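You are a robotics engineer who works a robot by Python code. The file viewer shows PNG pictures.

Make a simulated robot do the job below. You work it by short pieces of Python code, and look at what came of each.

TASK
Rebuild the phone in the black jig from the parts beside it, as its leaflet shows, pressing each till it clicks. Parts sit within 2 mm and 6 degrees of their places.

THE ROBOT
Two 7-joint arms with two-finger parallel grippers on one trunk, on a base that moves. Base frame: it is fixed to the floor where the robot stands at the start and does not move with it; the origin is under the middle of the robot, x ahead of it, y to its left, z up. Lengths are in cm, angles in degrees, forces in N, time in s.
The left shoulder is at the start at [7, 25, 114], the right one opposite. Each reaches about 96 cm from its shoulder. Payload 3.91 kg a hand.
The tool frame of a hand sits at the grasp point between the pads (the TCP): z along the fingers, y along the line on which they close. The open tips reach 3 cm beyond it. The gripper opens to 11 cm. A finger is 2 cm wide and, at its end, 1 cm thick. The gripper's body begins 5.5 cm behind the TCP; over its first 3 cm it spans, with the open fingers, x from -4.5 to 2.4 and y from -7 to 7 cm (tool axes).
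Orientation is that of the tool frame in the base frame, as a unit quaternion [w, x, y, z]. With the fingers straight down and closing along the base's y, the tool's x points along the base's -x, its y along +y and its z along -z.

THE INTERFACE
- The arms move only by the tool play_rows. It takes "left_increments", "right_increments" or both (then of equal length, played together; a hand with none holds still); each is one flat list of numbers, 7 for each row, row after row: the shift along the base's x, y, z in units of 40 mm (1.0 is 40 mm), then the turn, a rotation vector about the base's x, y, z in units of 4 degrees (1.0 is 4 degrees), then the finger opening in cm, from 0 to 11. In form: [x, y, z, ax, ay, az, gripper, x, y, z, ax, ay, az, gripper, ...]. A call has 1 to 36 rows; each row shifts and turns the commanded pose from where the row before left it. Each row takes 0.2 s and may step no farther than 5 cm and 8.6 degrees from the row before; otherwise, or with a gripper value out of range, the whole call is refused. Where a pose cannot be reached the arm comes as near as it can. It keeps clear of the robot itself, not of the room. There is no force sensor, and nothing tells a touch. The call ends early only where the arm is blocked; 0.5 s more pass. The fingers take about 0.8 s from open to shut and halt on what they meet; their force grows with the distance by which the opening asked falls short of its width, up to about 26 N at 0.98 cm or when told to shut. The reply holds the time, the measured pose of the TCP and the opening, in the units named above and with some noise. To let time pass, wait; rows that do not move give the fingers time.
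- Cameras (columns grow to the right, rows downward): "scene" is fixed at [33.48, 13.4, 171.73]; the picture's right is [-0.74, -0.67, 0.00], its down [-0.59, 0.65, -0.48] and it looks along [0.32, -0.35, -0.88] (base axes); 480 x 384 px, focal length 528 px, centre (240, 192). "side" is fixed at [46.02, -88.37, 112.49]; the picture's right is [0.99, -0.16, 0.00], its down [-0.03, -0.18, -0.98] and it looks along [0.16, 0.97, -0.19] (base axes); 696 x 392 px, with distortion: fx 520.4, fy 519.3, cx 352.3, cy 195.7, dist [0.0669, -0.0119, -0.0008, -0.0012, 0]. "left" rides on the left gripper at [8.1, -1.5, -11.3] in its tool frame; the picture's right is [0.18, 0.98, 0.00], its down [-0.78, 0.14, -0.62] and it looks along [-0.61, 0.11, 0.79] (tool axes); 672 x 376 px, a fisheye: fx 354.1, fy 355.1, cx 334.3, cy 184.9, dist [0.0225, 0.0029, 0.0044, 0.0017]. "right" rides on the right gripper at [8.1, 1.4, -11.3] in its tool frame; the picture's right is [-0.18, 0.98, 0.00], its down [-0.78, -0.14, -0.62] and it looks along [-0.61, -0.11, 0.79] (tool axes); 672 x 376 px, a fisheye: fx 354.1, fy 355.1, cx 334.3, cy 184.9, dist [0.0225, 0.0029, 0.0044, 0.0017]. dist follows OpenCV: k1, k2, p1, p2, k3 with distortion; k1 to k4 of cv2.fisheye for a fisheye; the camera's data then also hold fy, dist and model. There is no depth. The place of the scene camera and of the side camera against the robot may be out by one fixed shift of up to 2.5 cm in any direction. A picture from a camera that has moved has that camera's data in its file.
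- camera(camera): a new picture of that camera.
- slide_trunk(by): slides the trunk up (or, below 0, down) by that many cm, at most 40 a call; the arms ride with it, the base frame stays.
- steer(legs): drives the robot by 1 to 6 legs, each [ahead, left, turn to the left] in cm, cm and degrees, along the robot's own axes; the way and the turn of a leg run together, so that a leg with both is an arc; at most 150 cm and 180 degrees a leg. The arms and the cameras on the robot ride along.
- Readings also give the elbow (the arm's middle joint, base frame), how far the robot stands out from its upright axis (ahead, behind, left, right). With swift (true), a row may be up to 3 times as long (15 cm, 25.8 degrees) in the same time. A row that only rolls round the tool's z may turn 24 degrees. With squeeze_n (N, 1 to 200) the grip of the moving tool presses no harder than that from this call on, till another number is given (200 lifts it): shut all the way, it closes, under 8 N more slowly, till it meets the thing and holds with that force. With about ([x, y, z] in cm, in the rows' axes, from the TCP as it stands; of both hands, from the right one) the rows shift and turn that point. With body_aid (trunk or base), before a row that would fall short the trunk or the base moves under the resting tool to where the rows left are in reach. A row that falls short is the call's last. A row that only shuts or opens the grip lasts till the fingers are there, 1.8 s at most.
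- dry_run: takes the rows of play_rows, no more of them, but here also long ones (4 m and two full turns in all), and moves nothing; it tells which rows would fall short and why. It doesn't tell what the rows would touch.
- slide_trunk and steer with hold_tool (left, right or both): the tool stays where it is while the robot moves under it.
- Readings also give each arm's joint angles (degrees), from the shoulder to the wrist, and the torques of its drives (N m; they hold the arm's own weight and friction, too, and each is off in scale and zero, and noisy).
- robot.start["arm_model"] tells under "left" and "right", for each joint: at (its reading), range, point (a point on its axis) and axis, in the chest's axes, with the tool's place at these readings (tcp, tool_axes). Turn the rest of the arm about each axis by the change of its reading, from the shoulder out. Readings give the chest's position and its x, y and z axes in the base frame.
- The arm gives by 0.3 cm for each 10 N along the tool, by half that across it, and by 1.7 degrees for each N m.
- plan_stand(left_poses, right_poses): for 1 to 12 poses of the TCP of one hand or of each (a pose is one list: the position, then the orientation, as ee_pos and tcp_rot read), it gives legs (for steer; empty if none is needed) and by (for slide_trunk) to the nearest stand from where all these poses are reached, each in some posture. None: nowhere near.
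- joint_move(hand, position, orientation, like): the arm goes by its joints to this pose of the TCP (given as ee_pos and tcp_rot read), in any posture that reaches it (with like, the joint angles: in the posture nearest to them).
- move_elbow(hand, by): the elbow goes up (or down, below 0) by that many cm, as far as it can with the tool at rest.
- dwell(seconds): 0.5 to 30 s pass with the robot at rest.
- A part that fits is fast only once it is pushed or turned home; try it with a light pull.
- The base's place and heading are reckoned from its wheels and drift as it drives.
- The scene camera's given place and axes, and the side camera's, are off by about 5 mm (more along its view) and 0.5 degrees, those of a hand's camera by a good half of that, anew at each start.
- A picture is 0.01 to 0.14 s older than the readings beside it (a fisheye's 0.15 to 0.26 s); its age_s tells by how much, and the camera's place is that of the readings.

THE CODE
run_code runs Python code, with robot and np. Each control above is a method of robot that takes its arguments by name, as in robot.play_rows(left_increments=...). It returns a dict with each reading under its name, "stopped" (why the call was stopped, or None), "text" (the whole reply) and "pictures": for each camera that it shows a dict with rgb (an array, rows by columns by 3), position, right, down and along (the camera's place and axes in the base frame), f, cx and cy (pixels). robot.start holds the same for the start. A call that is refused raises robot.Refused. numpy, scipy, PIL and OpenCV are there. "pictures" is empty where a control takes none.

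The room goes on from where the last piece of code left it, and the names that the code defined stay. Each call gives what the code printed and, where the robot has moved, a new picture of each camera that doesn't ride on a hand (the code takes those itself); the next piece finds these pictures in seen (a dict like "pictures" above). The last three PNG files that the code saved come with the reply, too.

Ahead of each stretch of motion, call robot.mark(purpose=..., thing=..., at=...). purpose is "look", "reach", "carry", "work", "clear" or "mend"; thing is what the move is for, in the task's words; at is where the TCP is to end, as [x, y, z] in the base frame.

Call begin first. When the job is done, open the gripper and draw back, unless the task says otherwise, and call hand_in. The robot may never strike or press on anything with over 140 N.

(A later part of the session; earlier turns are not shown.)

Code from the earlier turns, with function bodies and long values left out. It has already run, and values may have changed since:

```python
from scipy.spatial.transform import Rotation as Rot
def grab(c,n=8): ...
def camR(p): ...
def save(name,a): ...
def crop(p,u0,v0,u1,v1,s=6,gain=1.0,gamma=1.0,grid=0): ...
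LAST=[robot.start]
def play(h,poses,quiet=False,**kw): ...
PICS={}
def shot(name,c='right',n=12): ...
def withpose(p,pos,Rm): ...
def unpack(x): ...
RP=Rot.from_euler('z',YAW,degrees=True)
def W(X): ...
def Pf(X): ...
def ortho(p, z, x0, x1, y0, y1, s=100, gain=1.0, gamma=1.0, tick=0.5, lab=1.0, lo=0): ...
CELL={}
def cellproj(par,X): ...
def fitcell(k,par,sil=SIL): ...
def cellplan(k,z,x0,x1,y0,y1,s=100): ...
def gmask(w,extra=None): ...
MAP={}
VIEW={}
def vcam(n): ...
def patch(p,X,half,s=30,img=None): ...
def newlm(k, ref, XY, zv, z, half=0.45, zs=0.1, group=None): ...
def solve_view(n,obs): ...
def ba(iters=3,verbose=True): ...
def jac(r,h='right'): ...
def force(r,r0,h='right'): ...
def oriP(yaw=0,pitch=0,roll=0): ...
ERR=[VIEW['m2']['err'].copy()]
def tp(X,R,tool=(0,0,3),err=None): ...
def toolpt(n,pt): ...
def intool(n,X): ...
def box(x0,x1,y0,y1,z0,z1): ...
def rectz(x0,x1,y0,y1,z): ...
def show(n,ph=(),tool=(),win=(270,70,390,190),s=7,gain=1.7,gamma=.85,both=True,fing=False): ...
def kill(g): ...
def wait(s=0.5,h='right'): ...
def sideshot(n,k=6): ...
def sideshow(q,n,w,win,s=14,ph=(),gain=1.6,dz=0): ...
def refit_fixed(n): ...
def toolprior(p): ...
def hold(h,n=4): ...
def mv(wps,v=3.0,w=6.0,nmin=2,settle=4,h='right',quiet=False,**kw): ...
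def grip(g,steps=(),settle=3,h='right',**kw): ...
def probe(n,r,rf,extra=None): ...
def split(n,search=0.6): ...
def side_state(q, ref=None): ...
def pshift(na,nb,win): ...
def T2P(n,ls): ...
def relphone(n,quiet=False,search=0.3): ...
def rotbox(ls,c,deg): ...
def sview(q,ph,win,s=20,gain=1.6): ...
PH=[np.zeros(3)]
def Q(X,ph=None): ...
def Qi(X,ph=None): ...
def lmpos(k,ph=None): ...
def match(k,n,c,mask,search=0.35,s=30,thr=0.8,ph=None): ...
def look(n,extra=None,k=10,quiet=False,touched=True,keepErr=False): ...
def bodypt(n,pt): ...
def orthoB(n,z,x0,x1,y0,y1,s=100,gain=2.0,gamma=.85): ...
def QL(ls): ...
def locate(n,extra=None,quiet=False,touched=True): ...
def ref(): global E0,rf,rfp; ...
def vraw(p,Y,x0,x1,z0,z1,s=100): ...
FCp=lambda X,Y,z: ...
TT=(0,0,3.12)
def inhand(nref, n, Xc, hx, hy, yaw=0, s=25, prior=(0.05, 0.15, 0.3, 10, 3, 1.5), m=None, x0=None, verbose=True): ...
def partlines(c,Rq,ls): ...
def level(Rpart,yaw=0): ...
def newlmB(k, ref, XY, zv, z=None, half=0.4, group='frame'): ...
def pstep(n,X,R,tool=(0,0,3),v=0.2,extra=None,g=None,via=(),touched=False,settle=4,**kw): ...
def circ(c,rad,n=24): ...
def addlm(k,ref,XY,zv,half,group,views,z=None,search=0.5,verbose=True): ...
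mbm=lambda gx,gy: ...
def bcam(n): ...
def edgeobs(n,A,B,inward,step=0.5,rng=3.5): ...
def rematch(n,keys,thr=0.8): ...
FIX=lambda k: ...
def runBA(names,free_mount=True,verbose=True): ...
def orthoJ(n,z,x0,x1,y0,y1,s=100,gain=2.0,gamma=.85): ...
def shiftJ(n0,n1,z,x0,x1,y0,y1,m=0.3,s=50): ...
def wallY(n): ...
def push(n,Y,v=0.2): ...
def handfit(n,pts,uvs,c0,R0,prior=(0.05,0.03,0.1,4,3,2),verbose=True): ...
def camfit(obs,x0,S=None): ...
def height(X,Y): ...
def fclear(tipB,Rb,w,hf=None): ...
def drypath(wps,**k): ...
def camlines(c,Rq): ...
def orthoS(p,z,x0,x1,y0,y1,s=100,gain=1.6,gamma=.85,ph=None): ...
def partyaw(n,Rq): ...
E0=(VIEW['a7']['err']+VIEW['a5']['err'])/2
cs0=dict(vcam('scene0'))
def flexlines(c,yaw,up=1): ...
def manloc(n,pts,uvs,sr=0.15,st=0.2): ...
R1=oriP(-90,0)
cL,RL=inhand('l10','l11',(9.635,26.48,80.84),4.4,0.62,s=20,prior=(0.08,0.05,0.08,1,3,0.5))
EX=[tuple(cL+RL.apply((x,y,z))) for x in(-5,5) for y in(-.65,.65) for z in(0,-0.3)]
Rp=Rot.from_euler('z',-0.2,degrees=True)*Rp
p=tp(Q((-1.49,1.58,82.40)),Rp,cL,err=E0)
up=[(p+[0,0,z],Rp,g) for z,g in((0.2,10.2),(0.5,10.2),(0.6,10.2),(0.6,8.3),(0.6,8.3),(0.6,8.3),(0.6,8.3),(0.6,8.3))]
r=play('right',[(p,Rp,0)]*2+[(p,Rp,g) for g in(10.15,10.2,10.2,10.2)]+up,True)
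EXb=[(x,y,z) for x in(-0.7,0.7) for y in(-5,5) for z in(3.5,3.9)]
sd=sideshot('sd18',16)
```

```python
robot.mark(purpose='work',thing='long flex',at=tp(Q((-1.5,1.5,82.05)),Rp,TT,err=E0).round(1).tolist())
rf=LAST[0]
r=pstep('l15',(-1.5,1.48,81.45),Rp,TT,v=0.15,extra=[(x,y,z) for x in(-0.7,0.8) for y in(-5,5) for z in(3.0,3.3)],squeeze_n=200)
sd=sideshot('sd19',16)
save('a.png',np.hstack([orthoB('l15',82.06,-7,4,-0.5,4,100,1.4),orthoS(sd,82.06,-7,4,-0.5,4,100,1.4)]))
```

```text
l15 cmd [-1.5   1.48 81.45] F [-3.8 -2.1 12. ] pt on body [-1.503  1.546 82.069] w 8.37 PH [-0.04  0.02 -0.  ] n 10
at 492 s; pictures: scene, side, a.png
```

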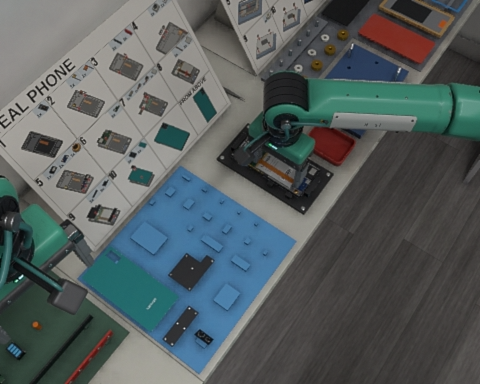

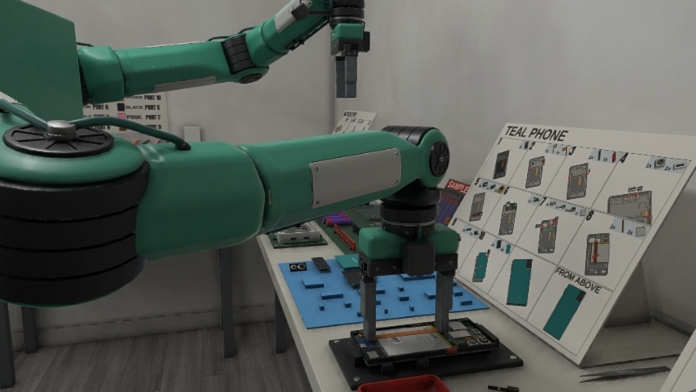

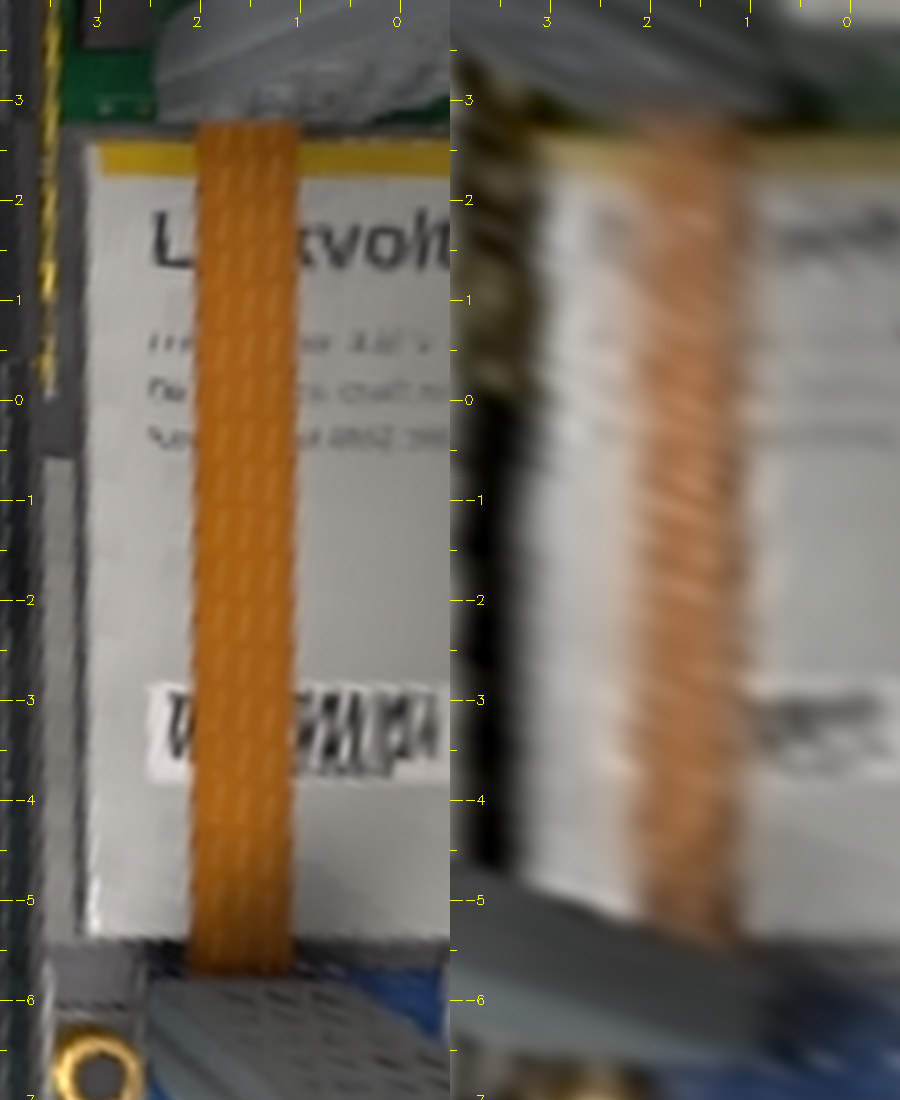

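```python
robot.mark(purpose='clear',thing='long flex',at=tp(Q((-1.8,3.0,84.0)),Rp,TT,err=E0).round(1).tolist())
r=mv([(tp(Q((-1.5,1.5,82.6)),Rp,TT,err=E0),Rp,None,0.6),(tp(Q((-1.8,3.0,84.0)),Rp,TT,err=E0),Rp,5.5,0.9)],quiet=True,settle=4)
look('l16',extra=[(x,y,z) for x in(-2.0,-0.8) for y in(-4.7,5.3) for z in(4.9,5.1)])
sd=sideshot('sd20',16)
save('a.png',np.hstack([orthoB('l16',82.06,-7,4,-0.5,4,100,1.4),orthoS(sd,82.06,-7,4,-0.5,4,100,1.4),orthoS(PICS['sd19'],82.06,-7,4,-0.5,4,100,1.4),orthoS(PICS['sd18'],82.06,-7,4,-0.5,4,100,1.4)]))
```

```text
l16 fixed 7 phone 3 rms 0.36 bad ['u8'] sd [0.018 0.015 0.019] err [0.091 0.095 0.539] rot [-0.2   0.12 -0.12] PH [-0.04  0.03  0.07]
at 494 s; pictures: scene, side, a.png
```

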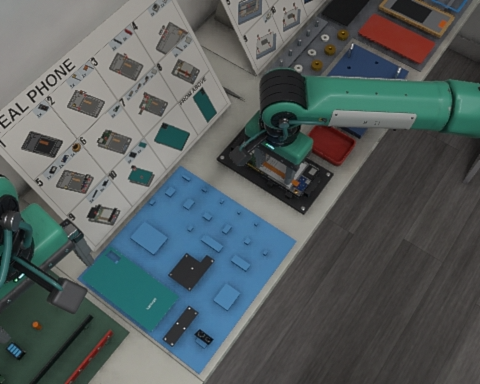

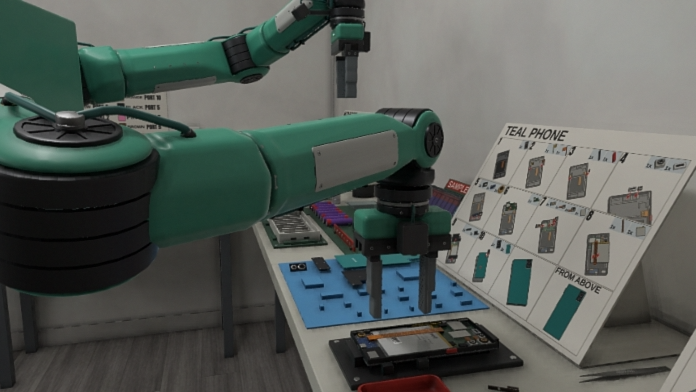

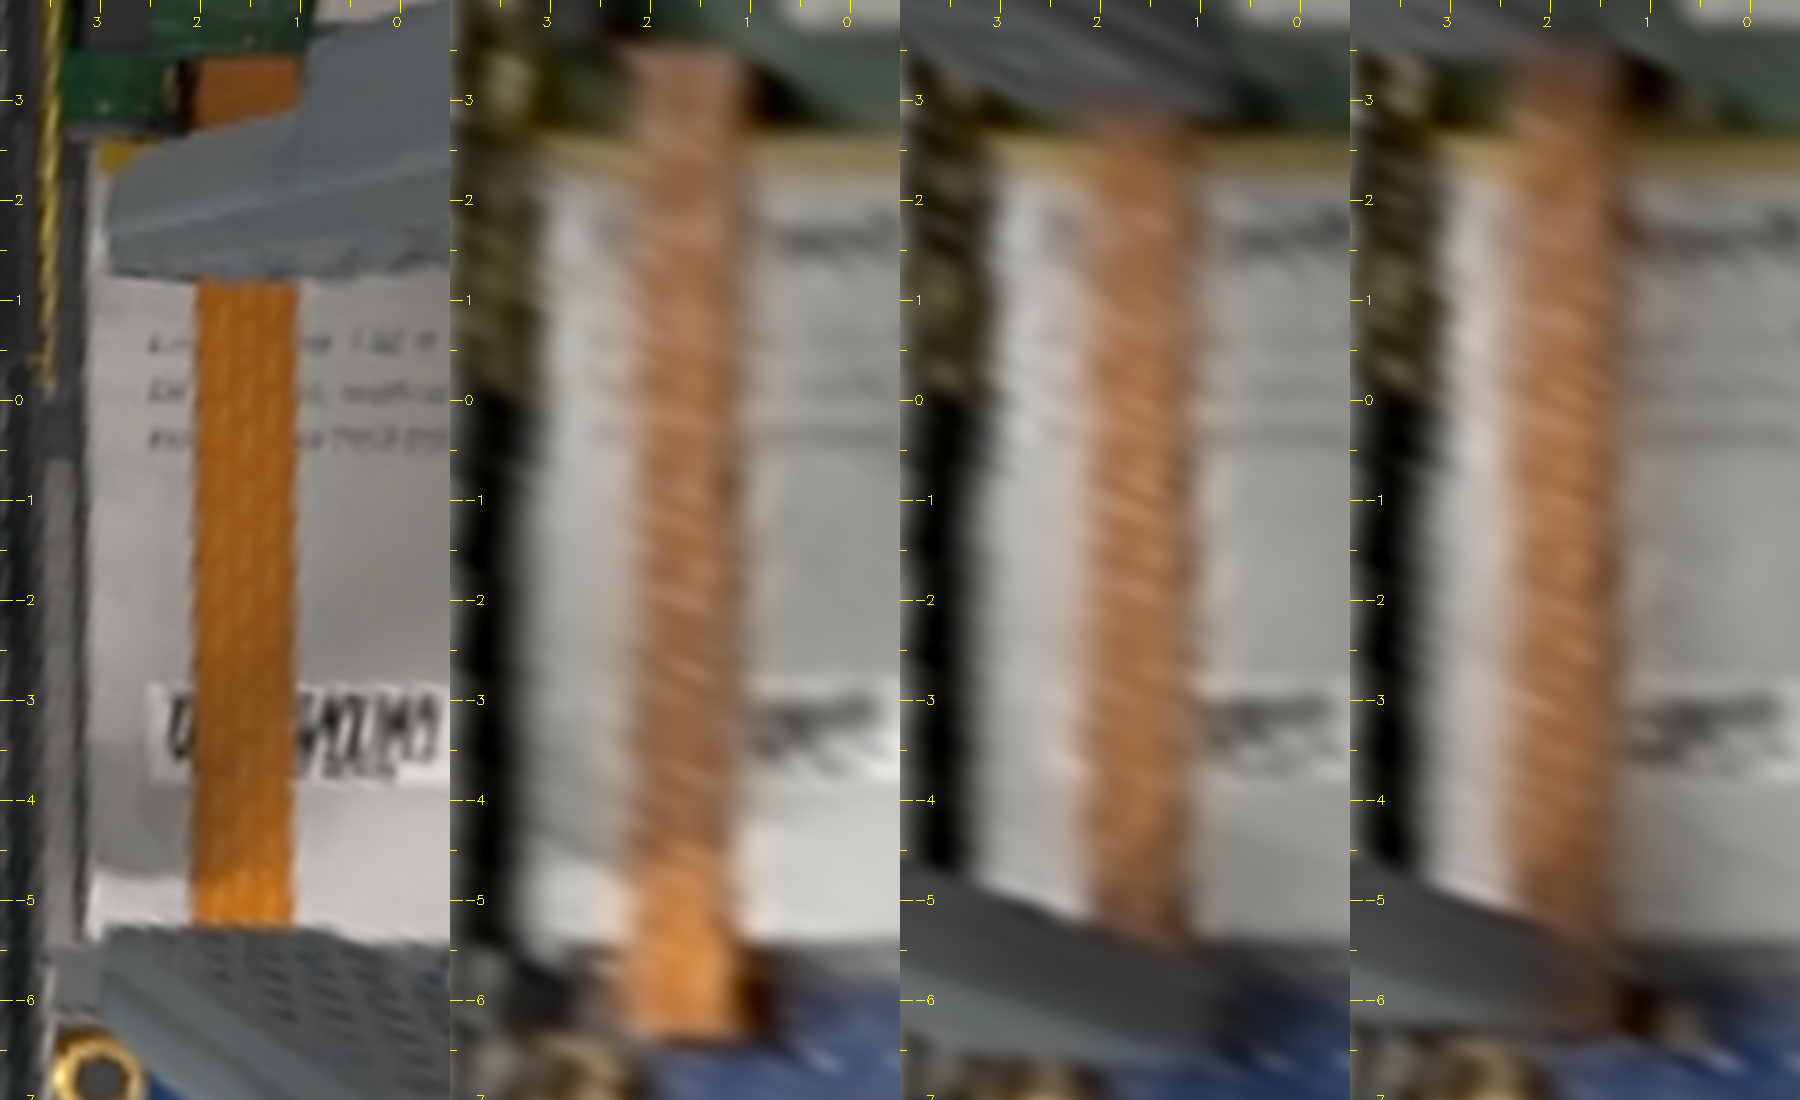

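```python
def sideplan(p,z,x0,x1,y0,y1,s=50):
    ph=PH[0]; Rz=Rot.from_euler('z',-ph[2],degrees=True)
    return ortho(withpose(p,W(Qi(Pf(p['position']),ph)),camR(p)@Rz.as_matrix().T),z,x0,x1,y0,y1,s,1,1,tick=0).astype(float)
for n in('sd18','sd19','sd20'):
    out=[]
    for x0,x1 in((-4.5,-2),(-2,0),(0,2)):
        a=sideplan(PICS[n],82.06,x0,x1,0,3.2); d=(a[...,0]-a[...,2]).mean(0); d=np.maximum(d-0.3*d.max(),0); Y=3.2-(np.arange(len(d))+.5)/50; out.append(round((d*Y).sum()/d.sum(),3))
    print(n,out)
print(Pf(vcam('l5')['position']))
save('a.png',crop(PICS['l5']['rgb'],510,10,672,200,7,1.5,.85))
save('b.png',crop(PICS['l8']['rgb'],440,0,560,115,9,1.4,.85))
save('c.png',np.hstack([CELL[9][1],CELL[10][1]])[::2,::2])
```

```text
sd18 [np.float64(1.919), np.float64(1.89), np.float64(1.874)]
sd19 [np.float64(1.66), np.float64(1.633), np.float64(1.632)]
sd20 [np.float64(1.675), np.float64(1.647), np.float64(1.643)]
[12.19090162 37.56888337 85.70743735]
at 494 s; pictures: a.png, b.png, c.png
```

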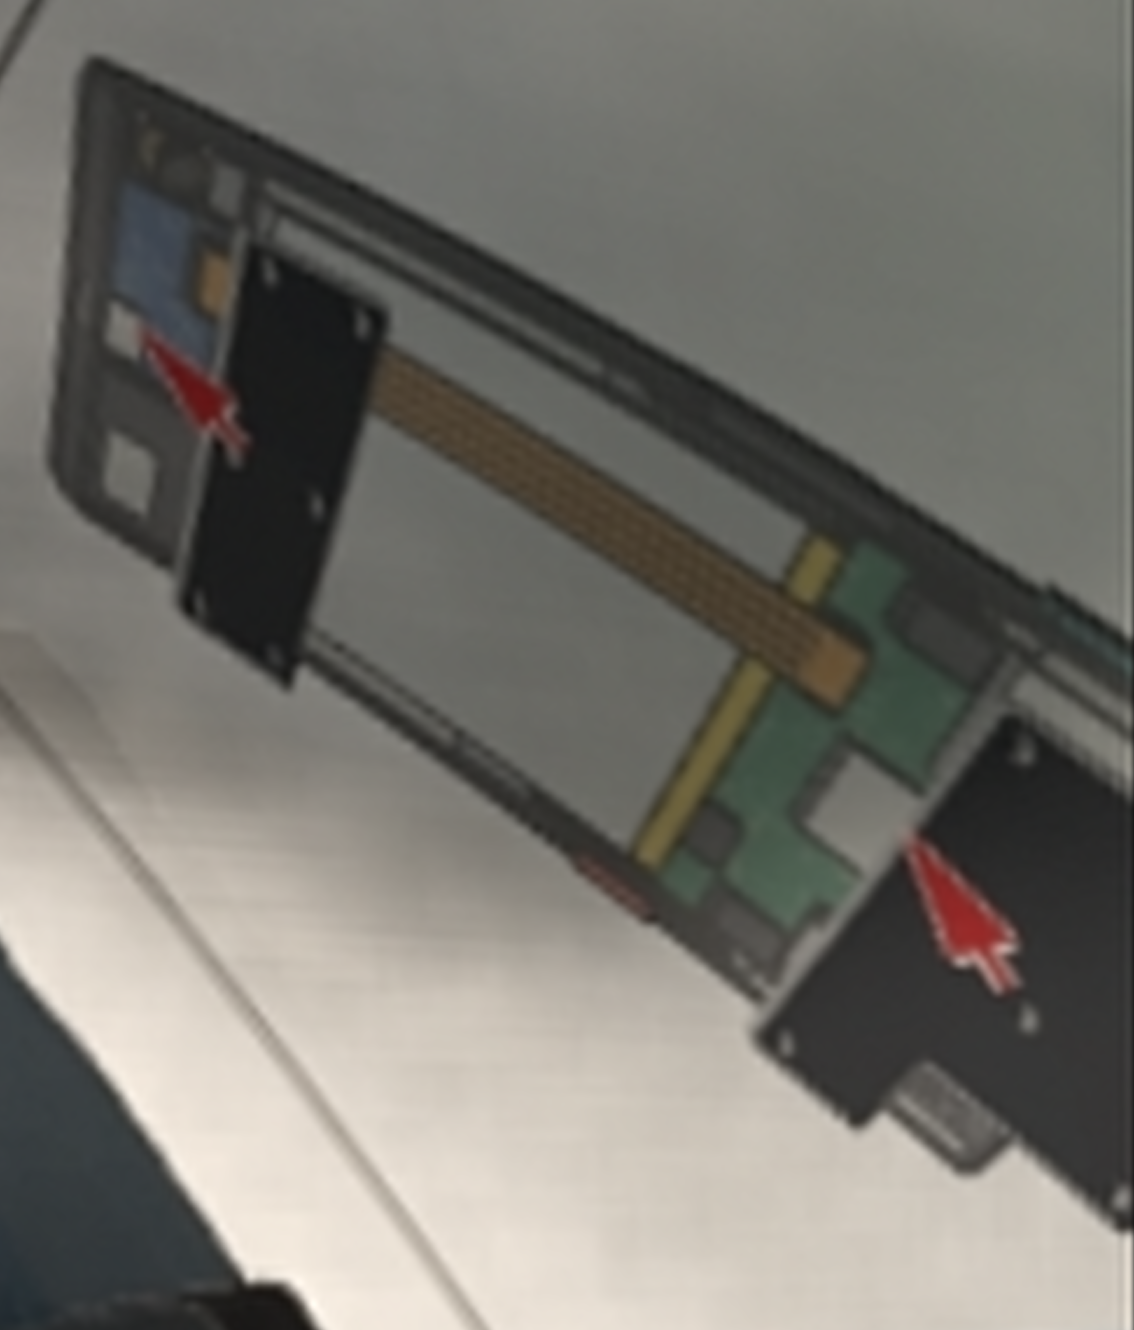

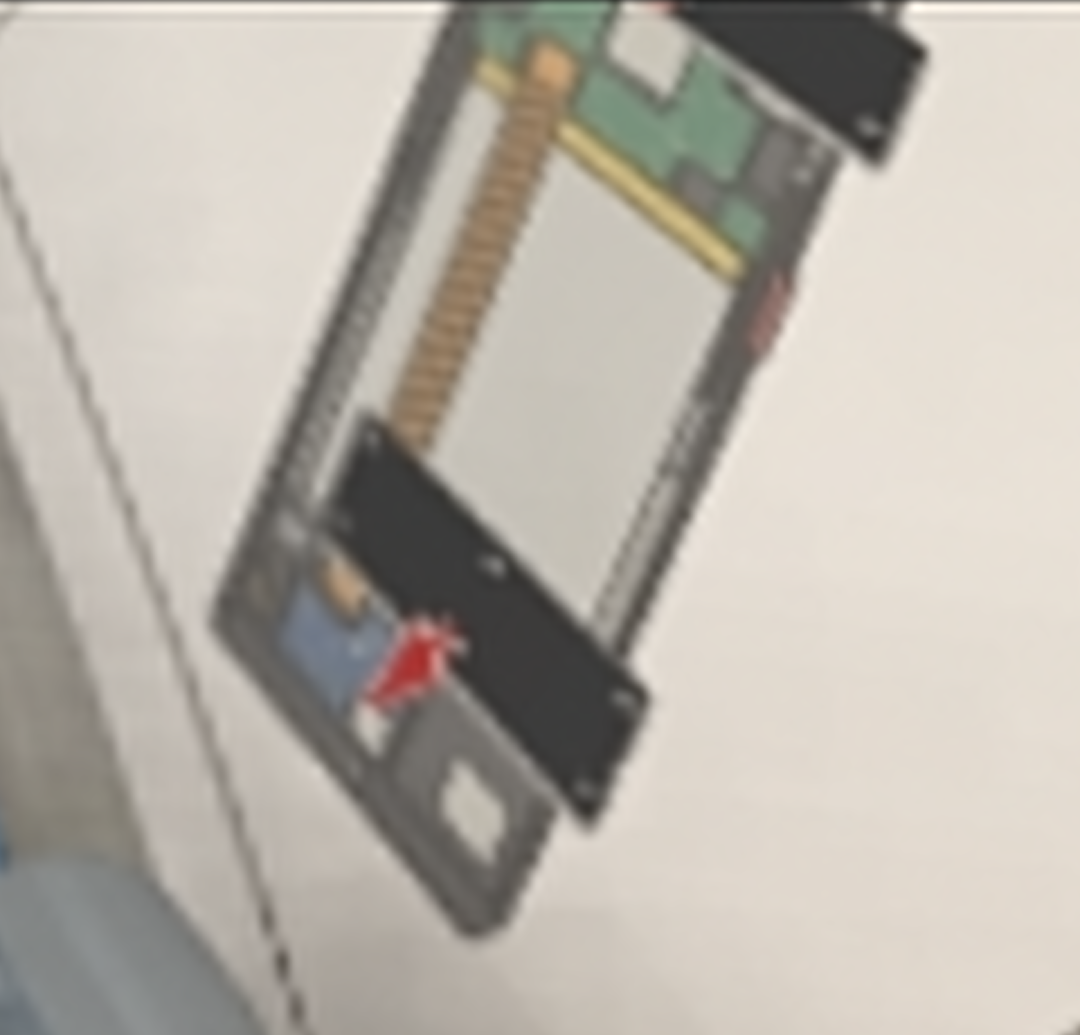

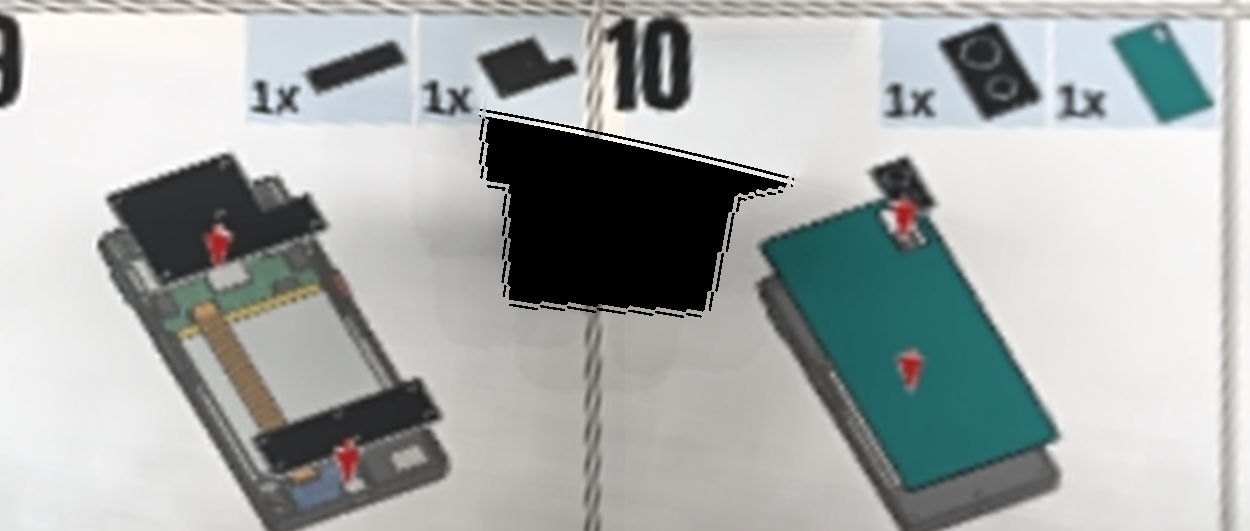

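```python
R1=oriP(0,0)
for nm,X in dict(bot=(-5.1,35.7),top=(-0.1,26.5),back=(6.55,35.7)).items():
    print(nm); drypath([(tp((X[0],X[1]-4,84.5),R1,TT),R1,8),(tp((X[0],X[1],83.5),R1,TT),R1,8),(tp((X[0],X[1],80.6),R1,TT),R1,8)],v=5,w=12,ease=False)
cs0['rgb']=grab('scene',12)['rgb']
save('a.png',ortho(cs0,80.9,-14,17,21,44,45,1.5,.85,tick=1,lab=2))
```

```text
bot
10 every row is in reach
top
10 every row is in reach
back
10 every row is in reach
at 494 s; pictures: scene, side, a.png
```

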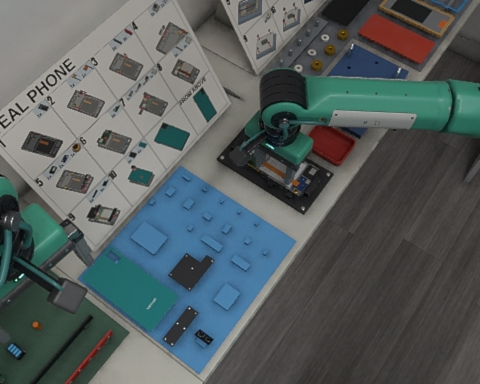

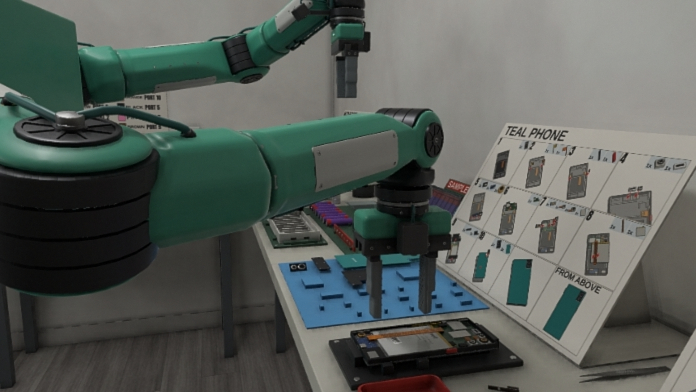

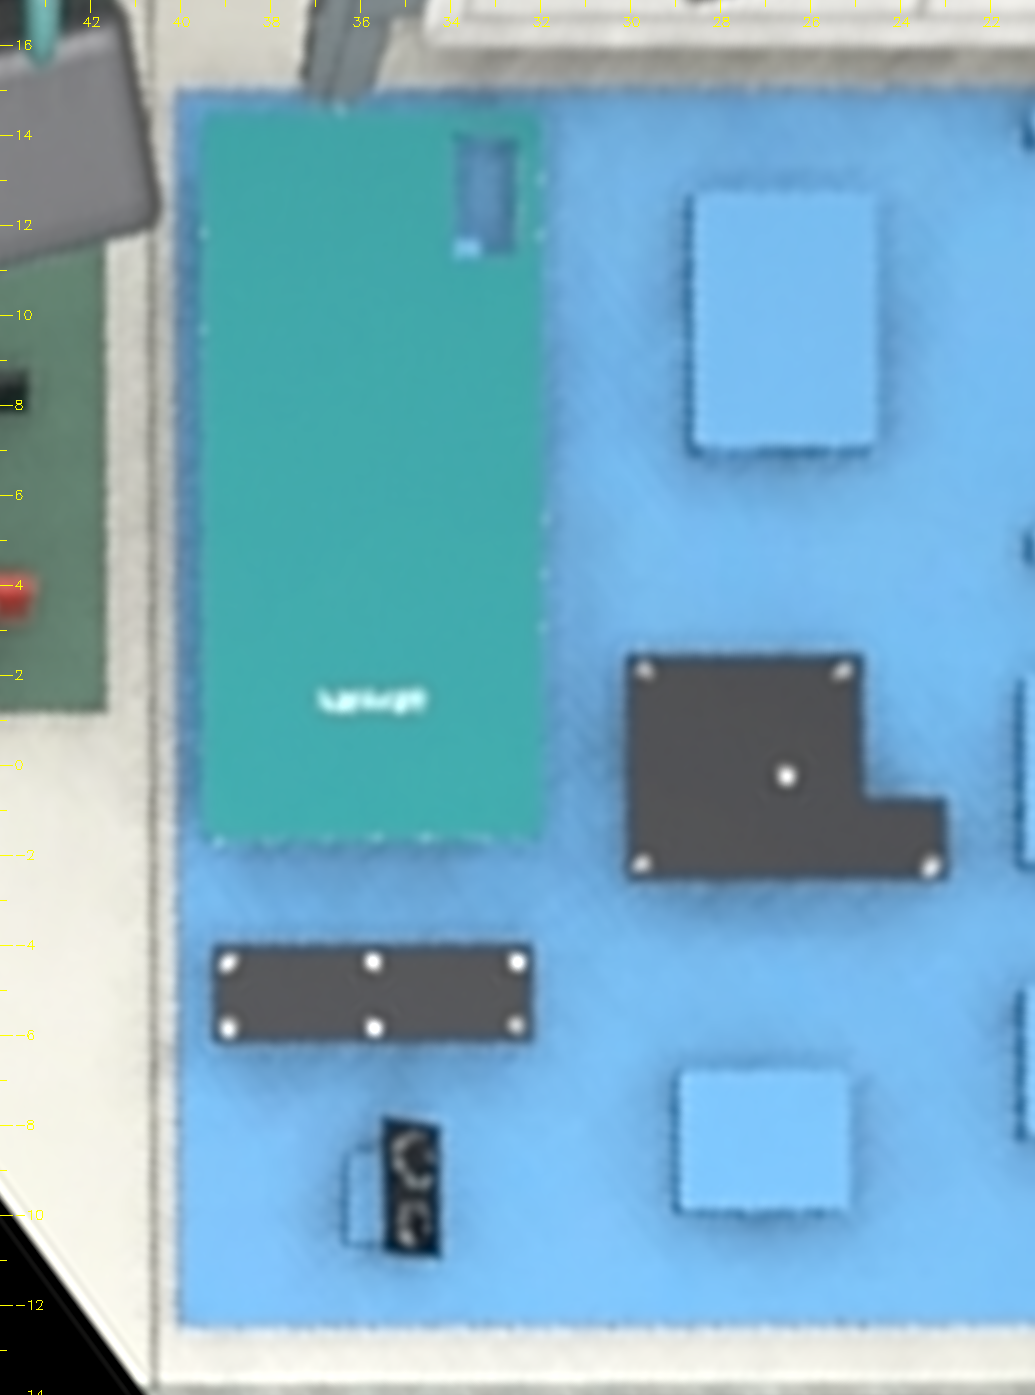

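```python
ERR[0]=RP.apply([0.03,0.2,0.43])
robot.mark(purpose='reach',thing='bottom cover',at=tp((-5.08,35.7,80.68),R1,TT).round(1).tolist())
r=mv([(tp((-4.8,32.0,84.2),oriP(-8),TT),oriP(-8),8.2),(tp((-5.08,35.7,82.0),R1,TT),R1,8.2,1.8)],v=3.2,w=7.5,quiet=True,settle=4)
look('p1'); print(toolpt('p1',TT),r['right_elbow'])
save('a.png',ortho(vcam('p1'),80.89,-12,-1,30,41,100,1.5,.85))
```

```text
p1 fixed 6 phone 2 rms 0.37 bad [] sd [0.021 0.011 0.036] err [-0.032  0.1    0.502] rot [-0.05  0.13 -0.23] PH [-0.04  0.03  0.07]
[-5.14920281 35.59852251 82.07240416] [44.94, -32.42, 103.55]
at 498 s; pictures: scene, side, a.png
```

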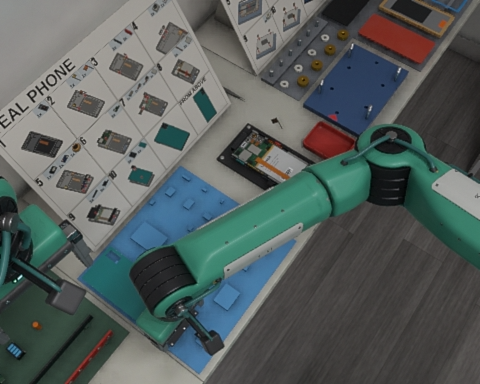

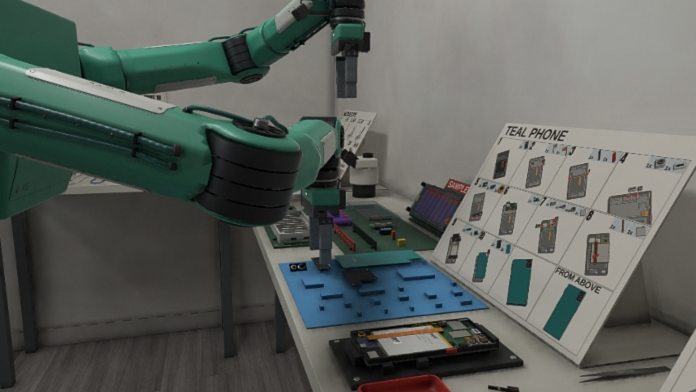

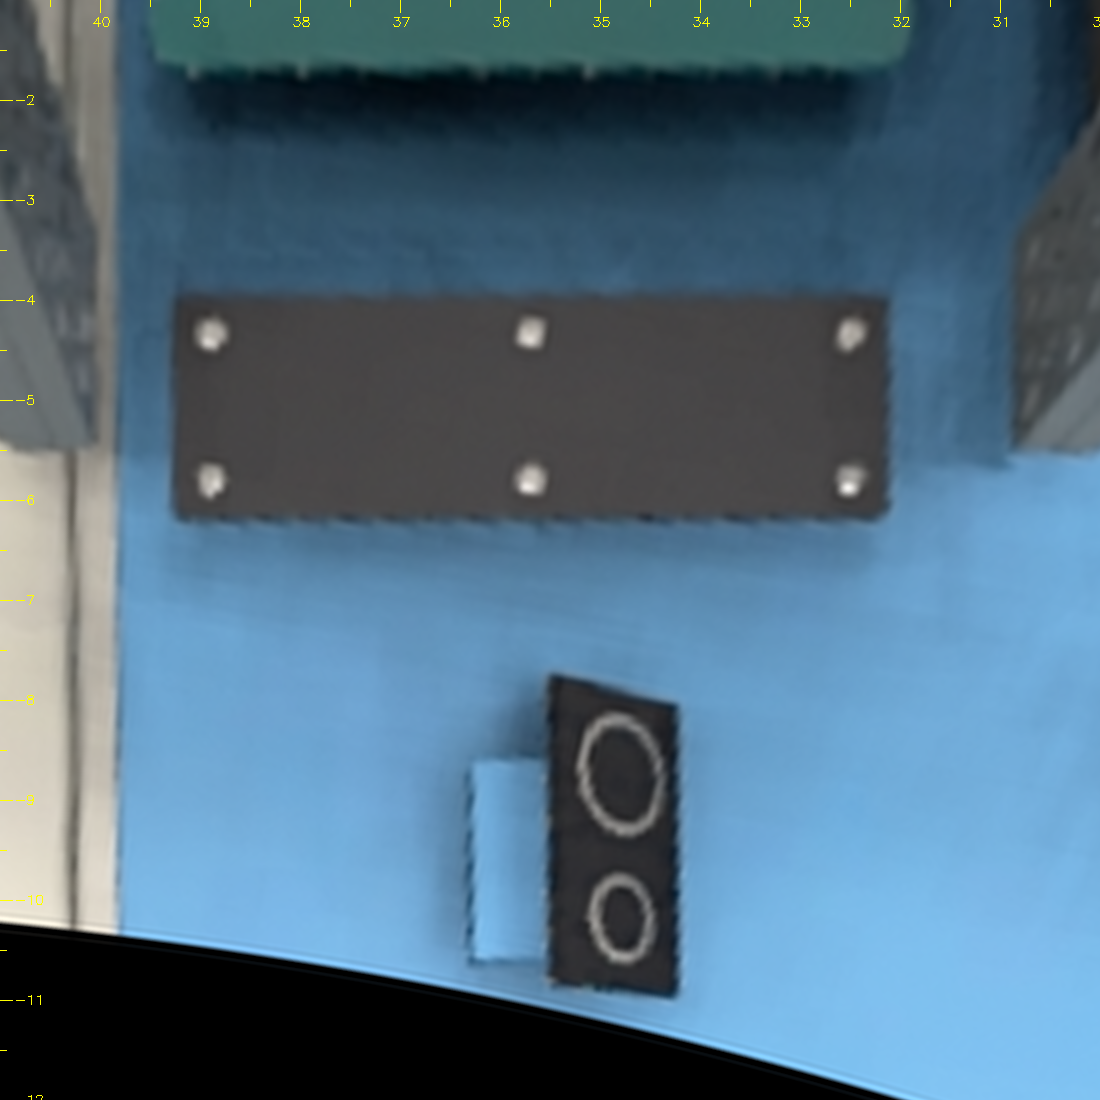

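```python
r=mv([(tp((-5.075,35.70,80.66),R1,TT),R1,7.75)],v=0.6,quiet=True,settle=4)
look('p2'); print(toolpt('p2',TT),r['right_width'])
r=grip(0,settle=2,squeeze_n=5,quiet=True); print(r['right_width'])
kill('botcover')
shot('p3',n=8); VIEW['p3']=dict(VIEW['p2']); VIEW['p3']['w']=r['right_width']+0.05
cC,RC=inhand('p2','p3',(-5.075,35.70,80.89),1.2,3.4,s=20,prior=(0.08,0.15,0.15,3,3,1))
save('a.png',np.vstack([crop(PICS[n]['rgb'],220,85,440,180,6,1.7,.85,grid=10) for n in('p2','p3')]))
```

```text
p2 fixed 6 phone 0 rms 0.22 bad [] sd [0.022 0.01  0.036] err [0.006 0.079 0.475] rot [ 0.07  0.08 -0.3 ] PH [-0.04  0.03  0.07]
[-5.04097576 35.68253051 80.63253741] 7.85
7.13
centre in tool [0.029 0.011 2.874] was [0.034 0.018 2.863] rot about tool xyz [-0.3 -0.3 -0. ] sd [0.01 0.   0.01 0.26 0.29 0.14] rms 0.16571428571428573
at 501 s; pictures: scene, side, a.png
```

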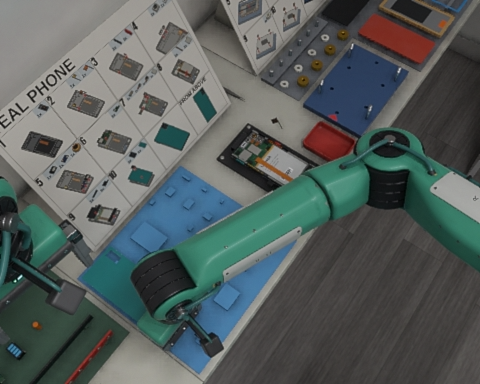

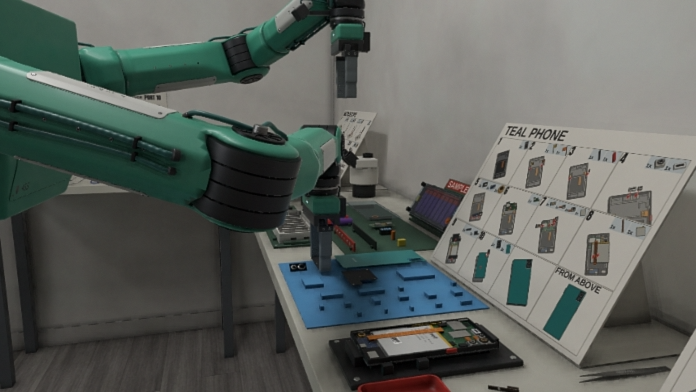

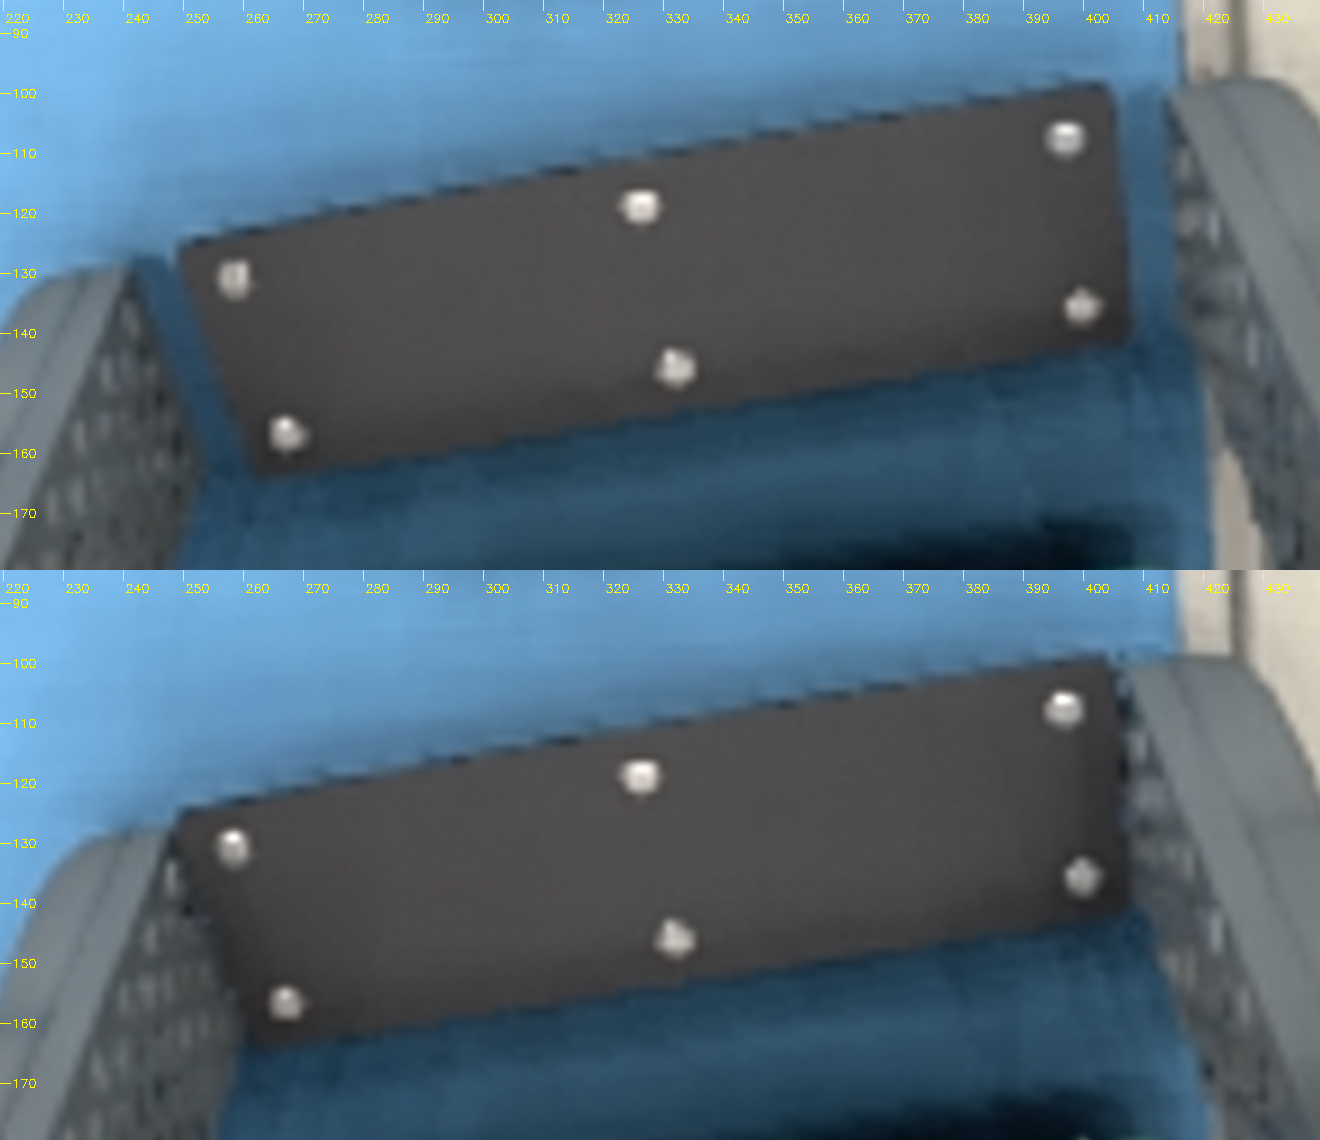

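```python
Rp=level(RC); print((Rp*R1.inv()).as_rotvec(degrees=True).round(2))
EX=[tuple(cC+RC.apply((x,y,z))) for x in(-1.2,1.2) for y in(-3.7,3.7) for z in(0,-0.15)]
robot.mark(purpose='carry',thing='bottom cover',at=tp(Q((-6.8,0,82.55)),Rp,cC).round(1).tolist())
r=mv([(tp((-5.1,35.3,82.4),R1,cC),R1,None,0.9),(tp((-5.3,32.0,83.8),R1,cC),R1,None,2.2),(tp(Q((-6.7,1.8,84.0)),Rp,cC),Rp,None,3.0),(tp(Q((-6.8,0,83.2)),Rp,cC),Rp,None,1.0)],quiet=True,settle=4)
look('p4',extra=EX); print(r['right_width'])
cC,RC=inhand('p2','p4',(-5.075,35.70,80.89),0.95,3.4,s=20,prior=(0.08,0.15,0.15,3,3,1))
print(bodypt('p4',cC),bodypt('p4',TT),partyaw('p4',RC))
save('a.png',show('p4',ph=QL(rectz(-7.93,7.93,-3.62,3.62,82.26)+rectz(-8.1,8.1,-3.78,3.78,82.26)),tool=partlines(cC,RC,rectz(-1.1,1.1,-3.59,3.59,0)),win=(200,50,470,220),s=5,both=False,gain=2.0))
```

```text
[-0.24  0.37 -0.24]
p4 fixed 4 phone 2 rms 0.21 bad ['tcC', 'u1'] sd [0.017 0.015 0.032] err [-0.006 -0.046  0.456] rot [ 0.26 -0.15 -0.05] PH [-0.04  0.03  0.07]
7.16
centre in tool [0.031 0.013 2.863] was [0.034 0.018 2.863] rot about tool xyz [-0.4 -1.1 -0.1] sd [0.01 0.   0.01 0.28 0.34 0.15] rms 0.18285714285714288
[-6.80600209 -0.10975919 83.19146696] [-6.77559649 -0.12314843 82.93467692] [ 0.37 -0.93  0.02]
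at 506 s; pictures: scene, side, a.png
```

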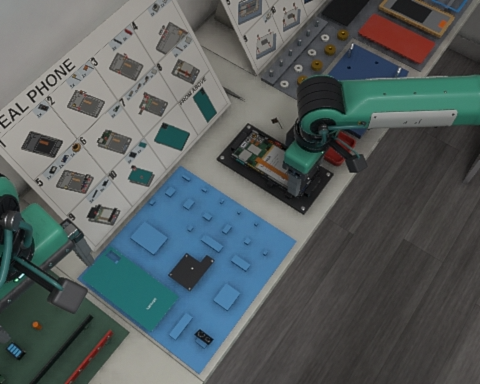

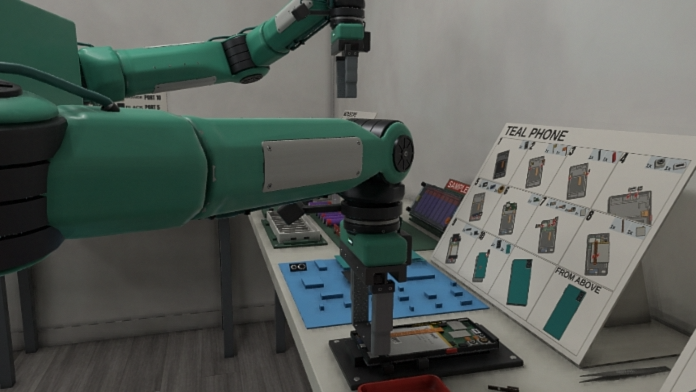

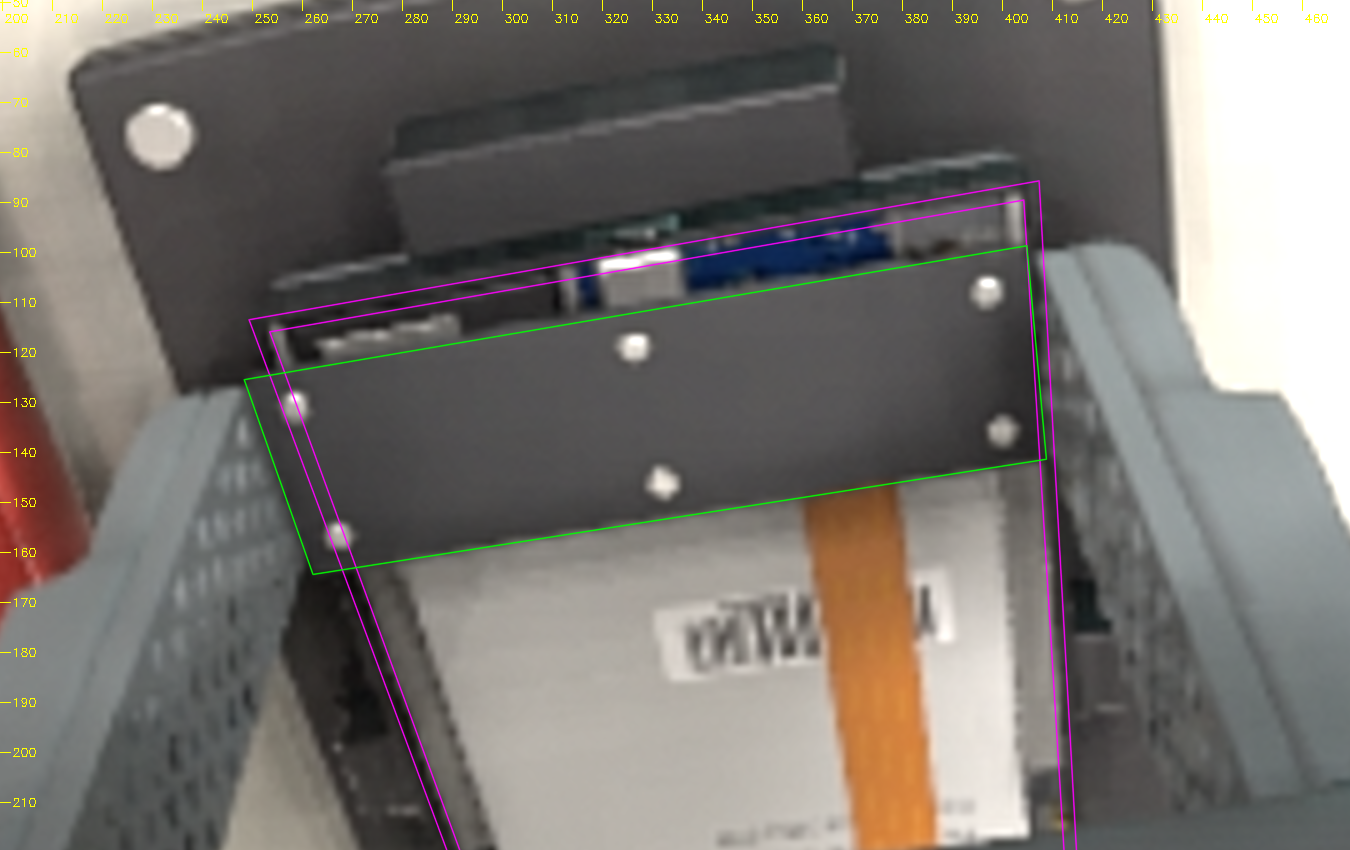

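```python
print(VIEW['p4']['res'])
for n in('v8','b7','s8'): print(n,Pf(vcam(n)['position']).round(1),VIEW[n]['ph'].round(2))
save('a.png',np.hstack([orthoB('p4',82.02,-10,-1,-5,5,90,2.2),orthoB('v8',82.02,-10,-1,-5,5,90,2.2)]))
save('b.png',np.vstack([orthoB(n,82.26,-9,-7,-4.4,4.4,180,3) for n in('p4','v8','b7','a9')]))
```

```text
{'sNR': [-0.0, 0.2], 'sNL': [0.1, 0.2], 'tcC': [1.3, -0.5], 'tcD': [-0.2, -0.0], 'u1': [0.1, -1.4], 'baB': [0.1, -0.3], 'bbB': [-0.1, 0.2], 'bsF': [-0.5, 0.2]}
v8 [-15.3  11.7  97.9] [0.   0.06 0.28]
b7 [-17.4   2.5  93.8] [ 0.02  0.01 -0.15]
s8 [-10.3   5.2  98. ] [0.02 0.03 0.04]
at 506 s; pictures: a.png, b.png
```

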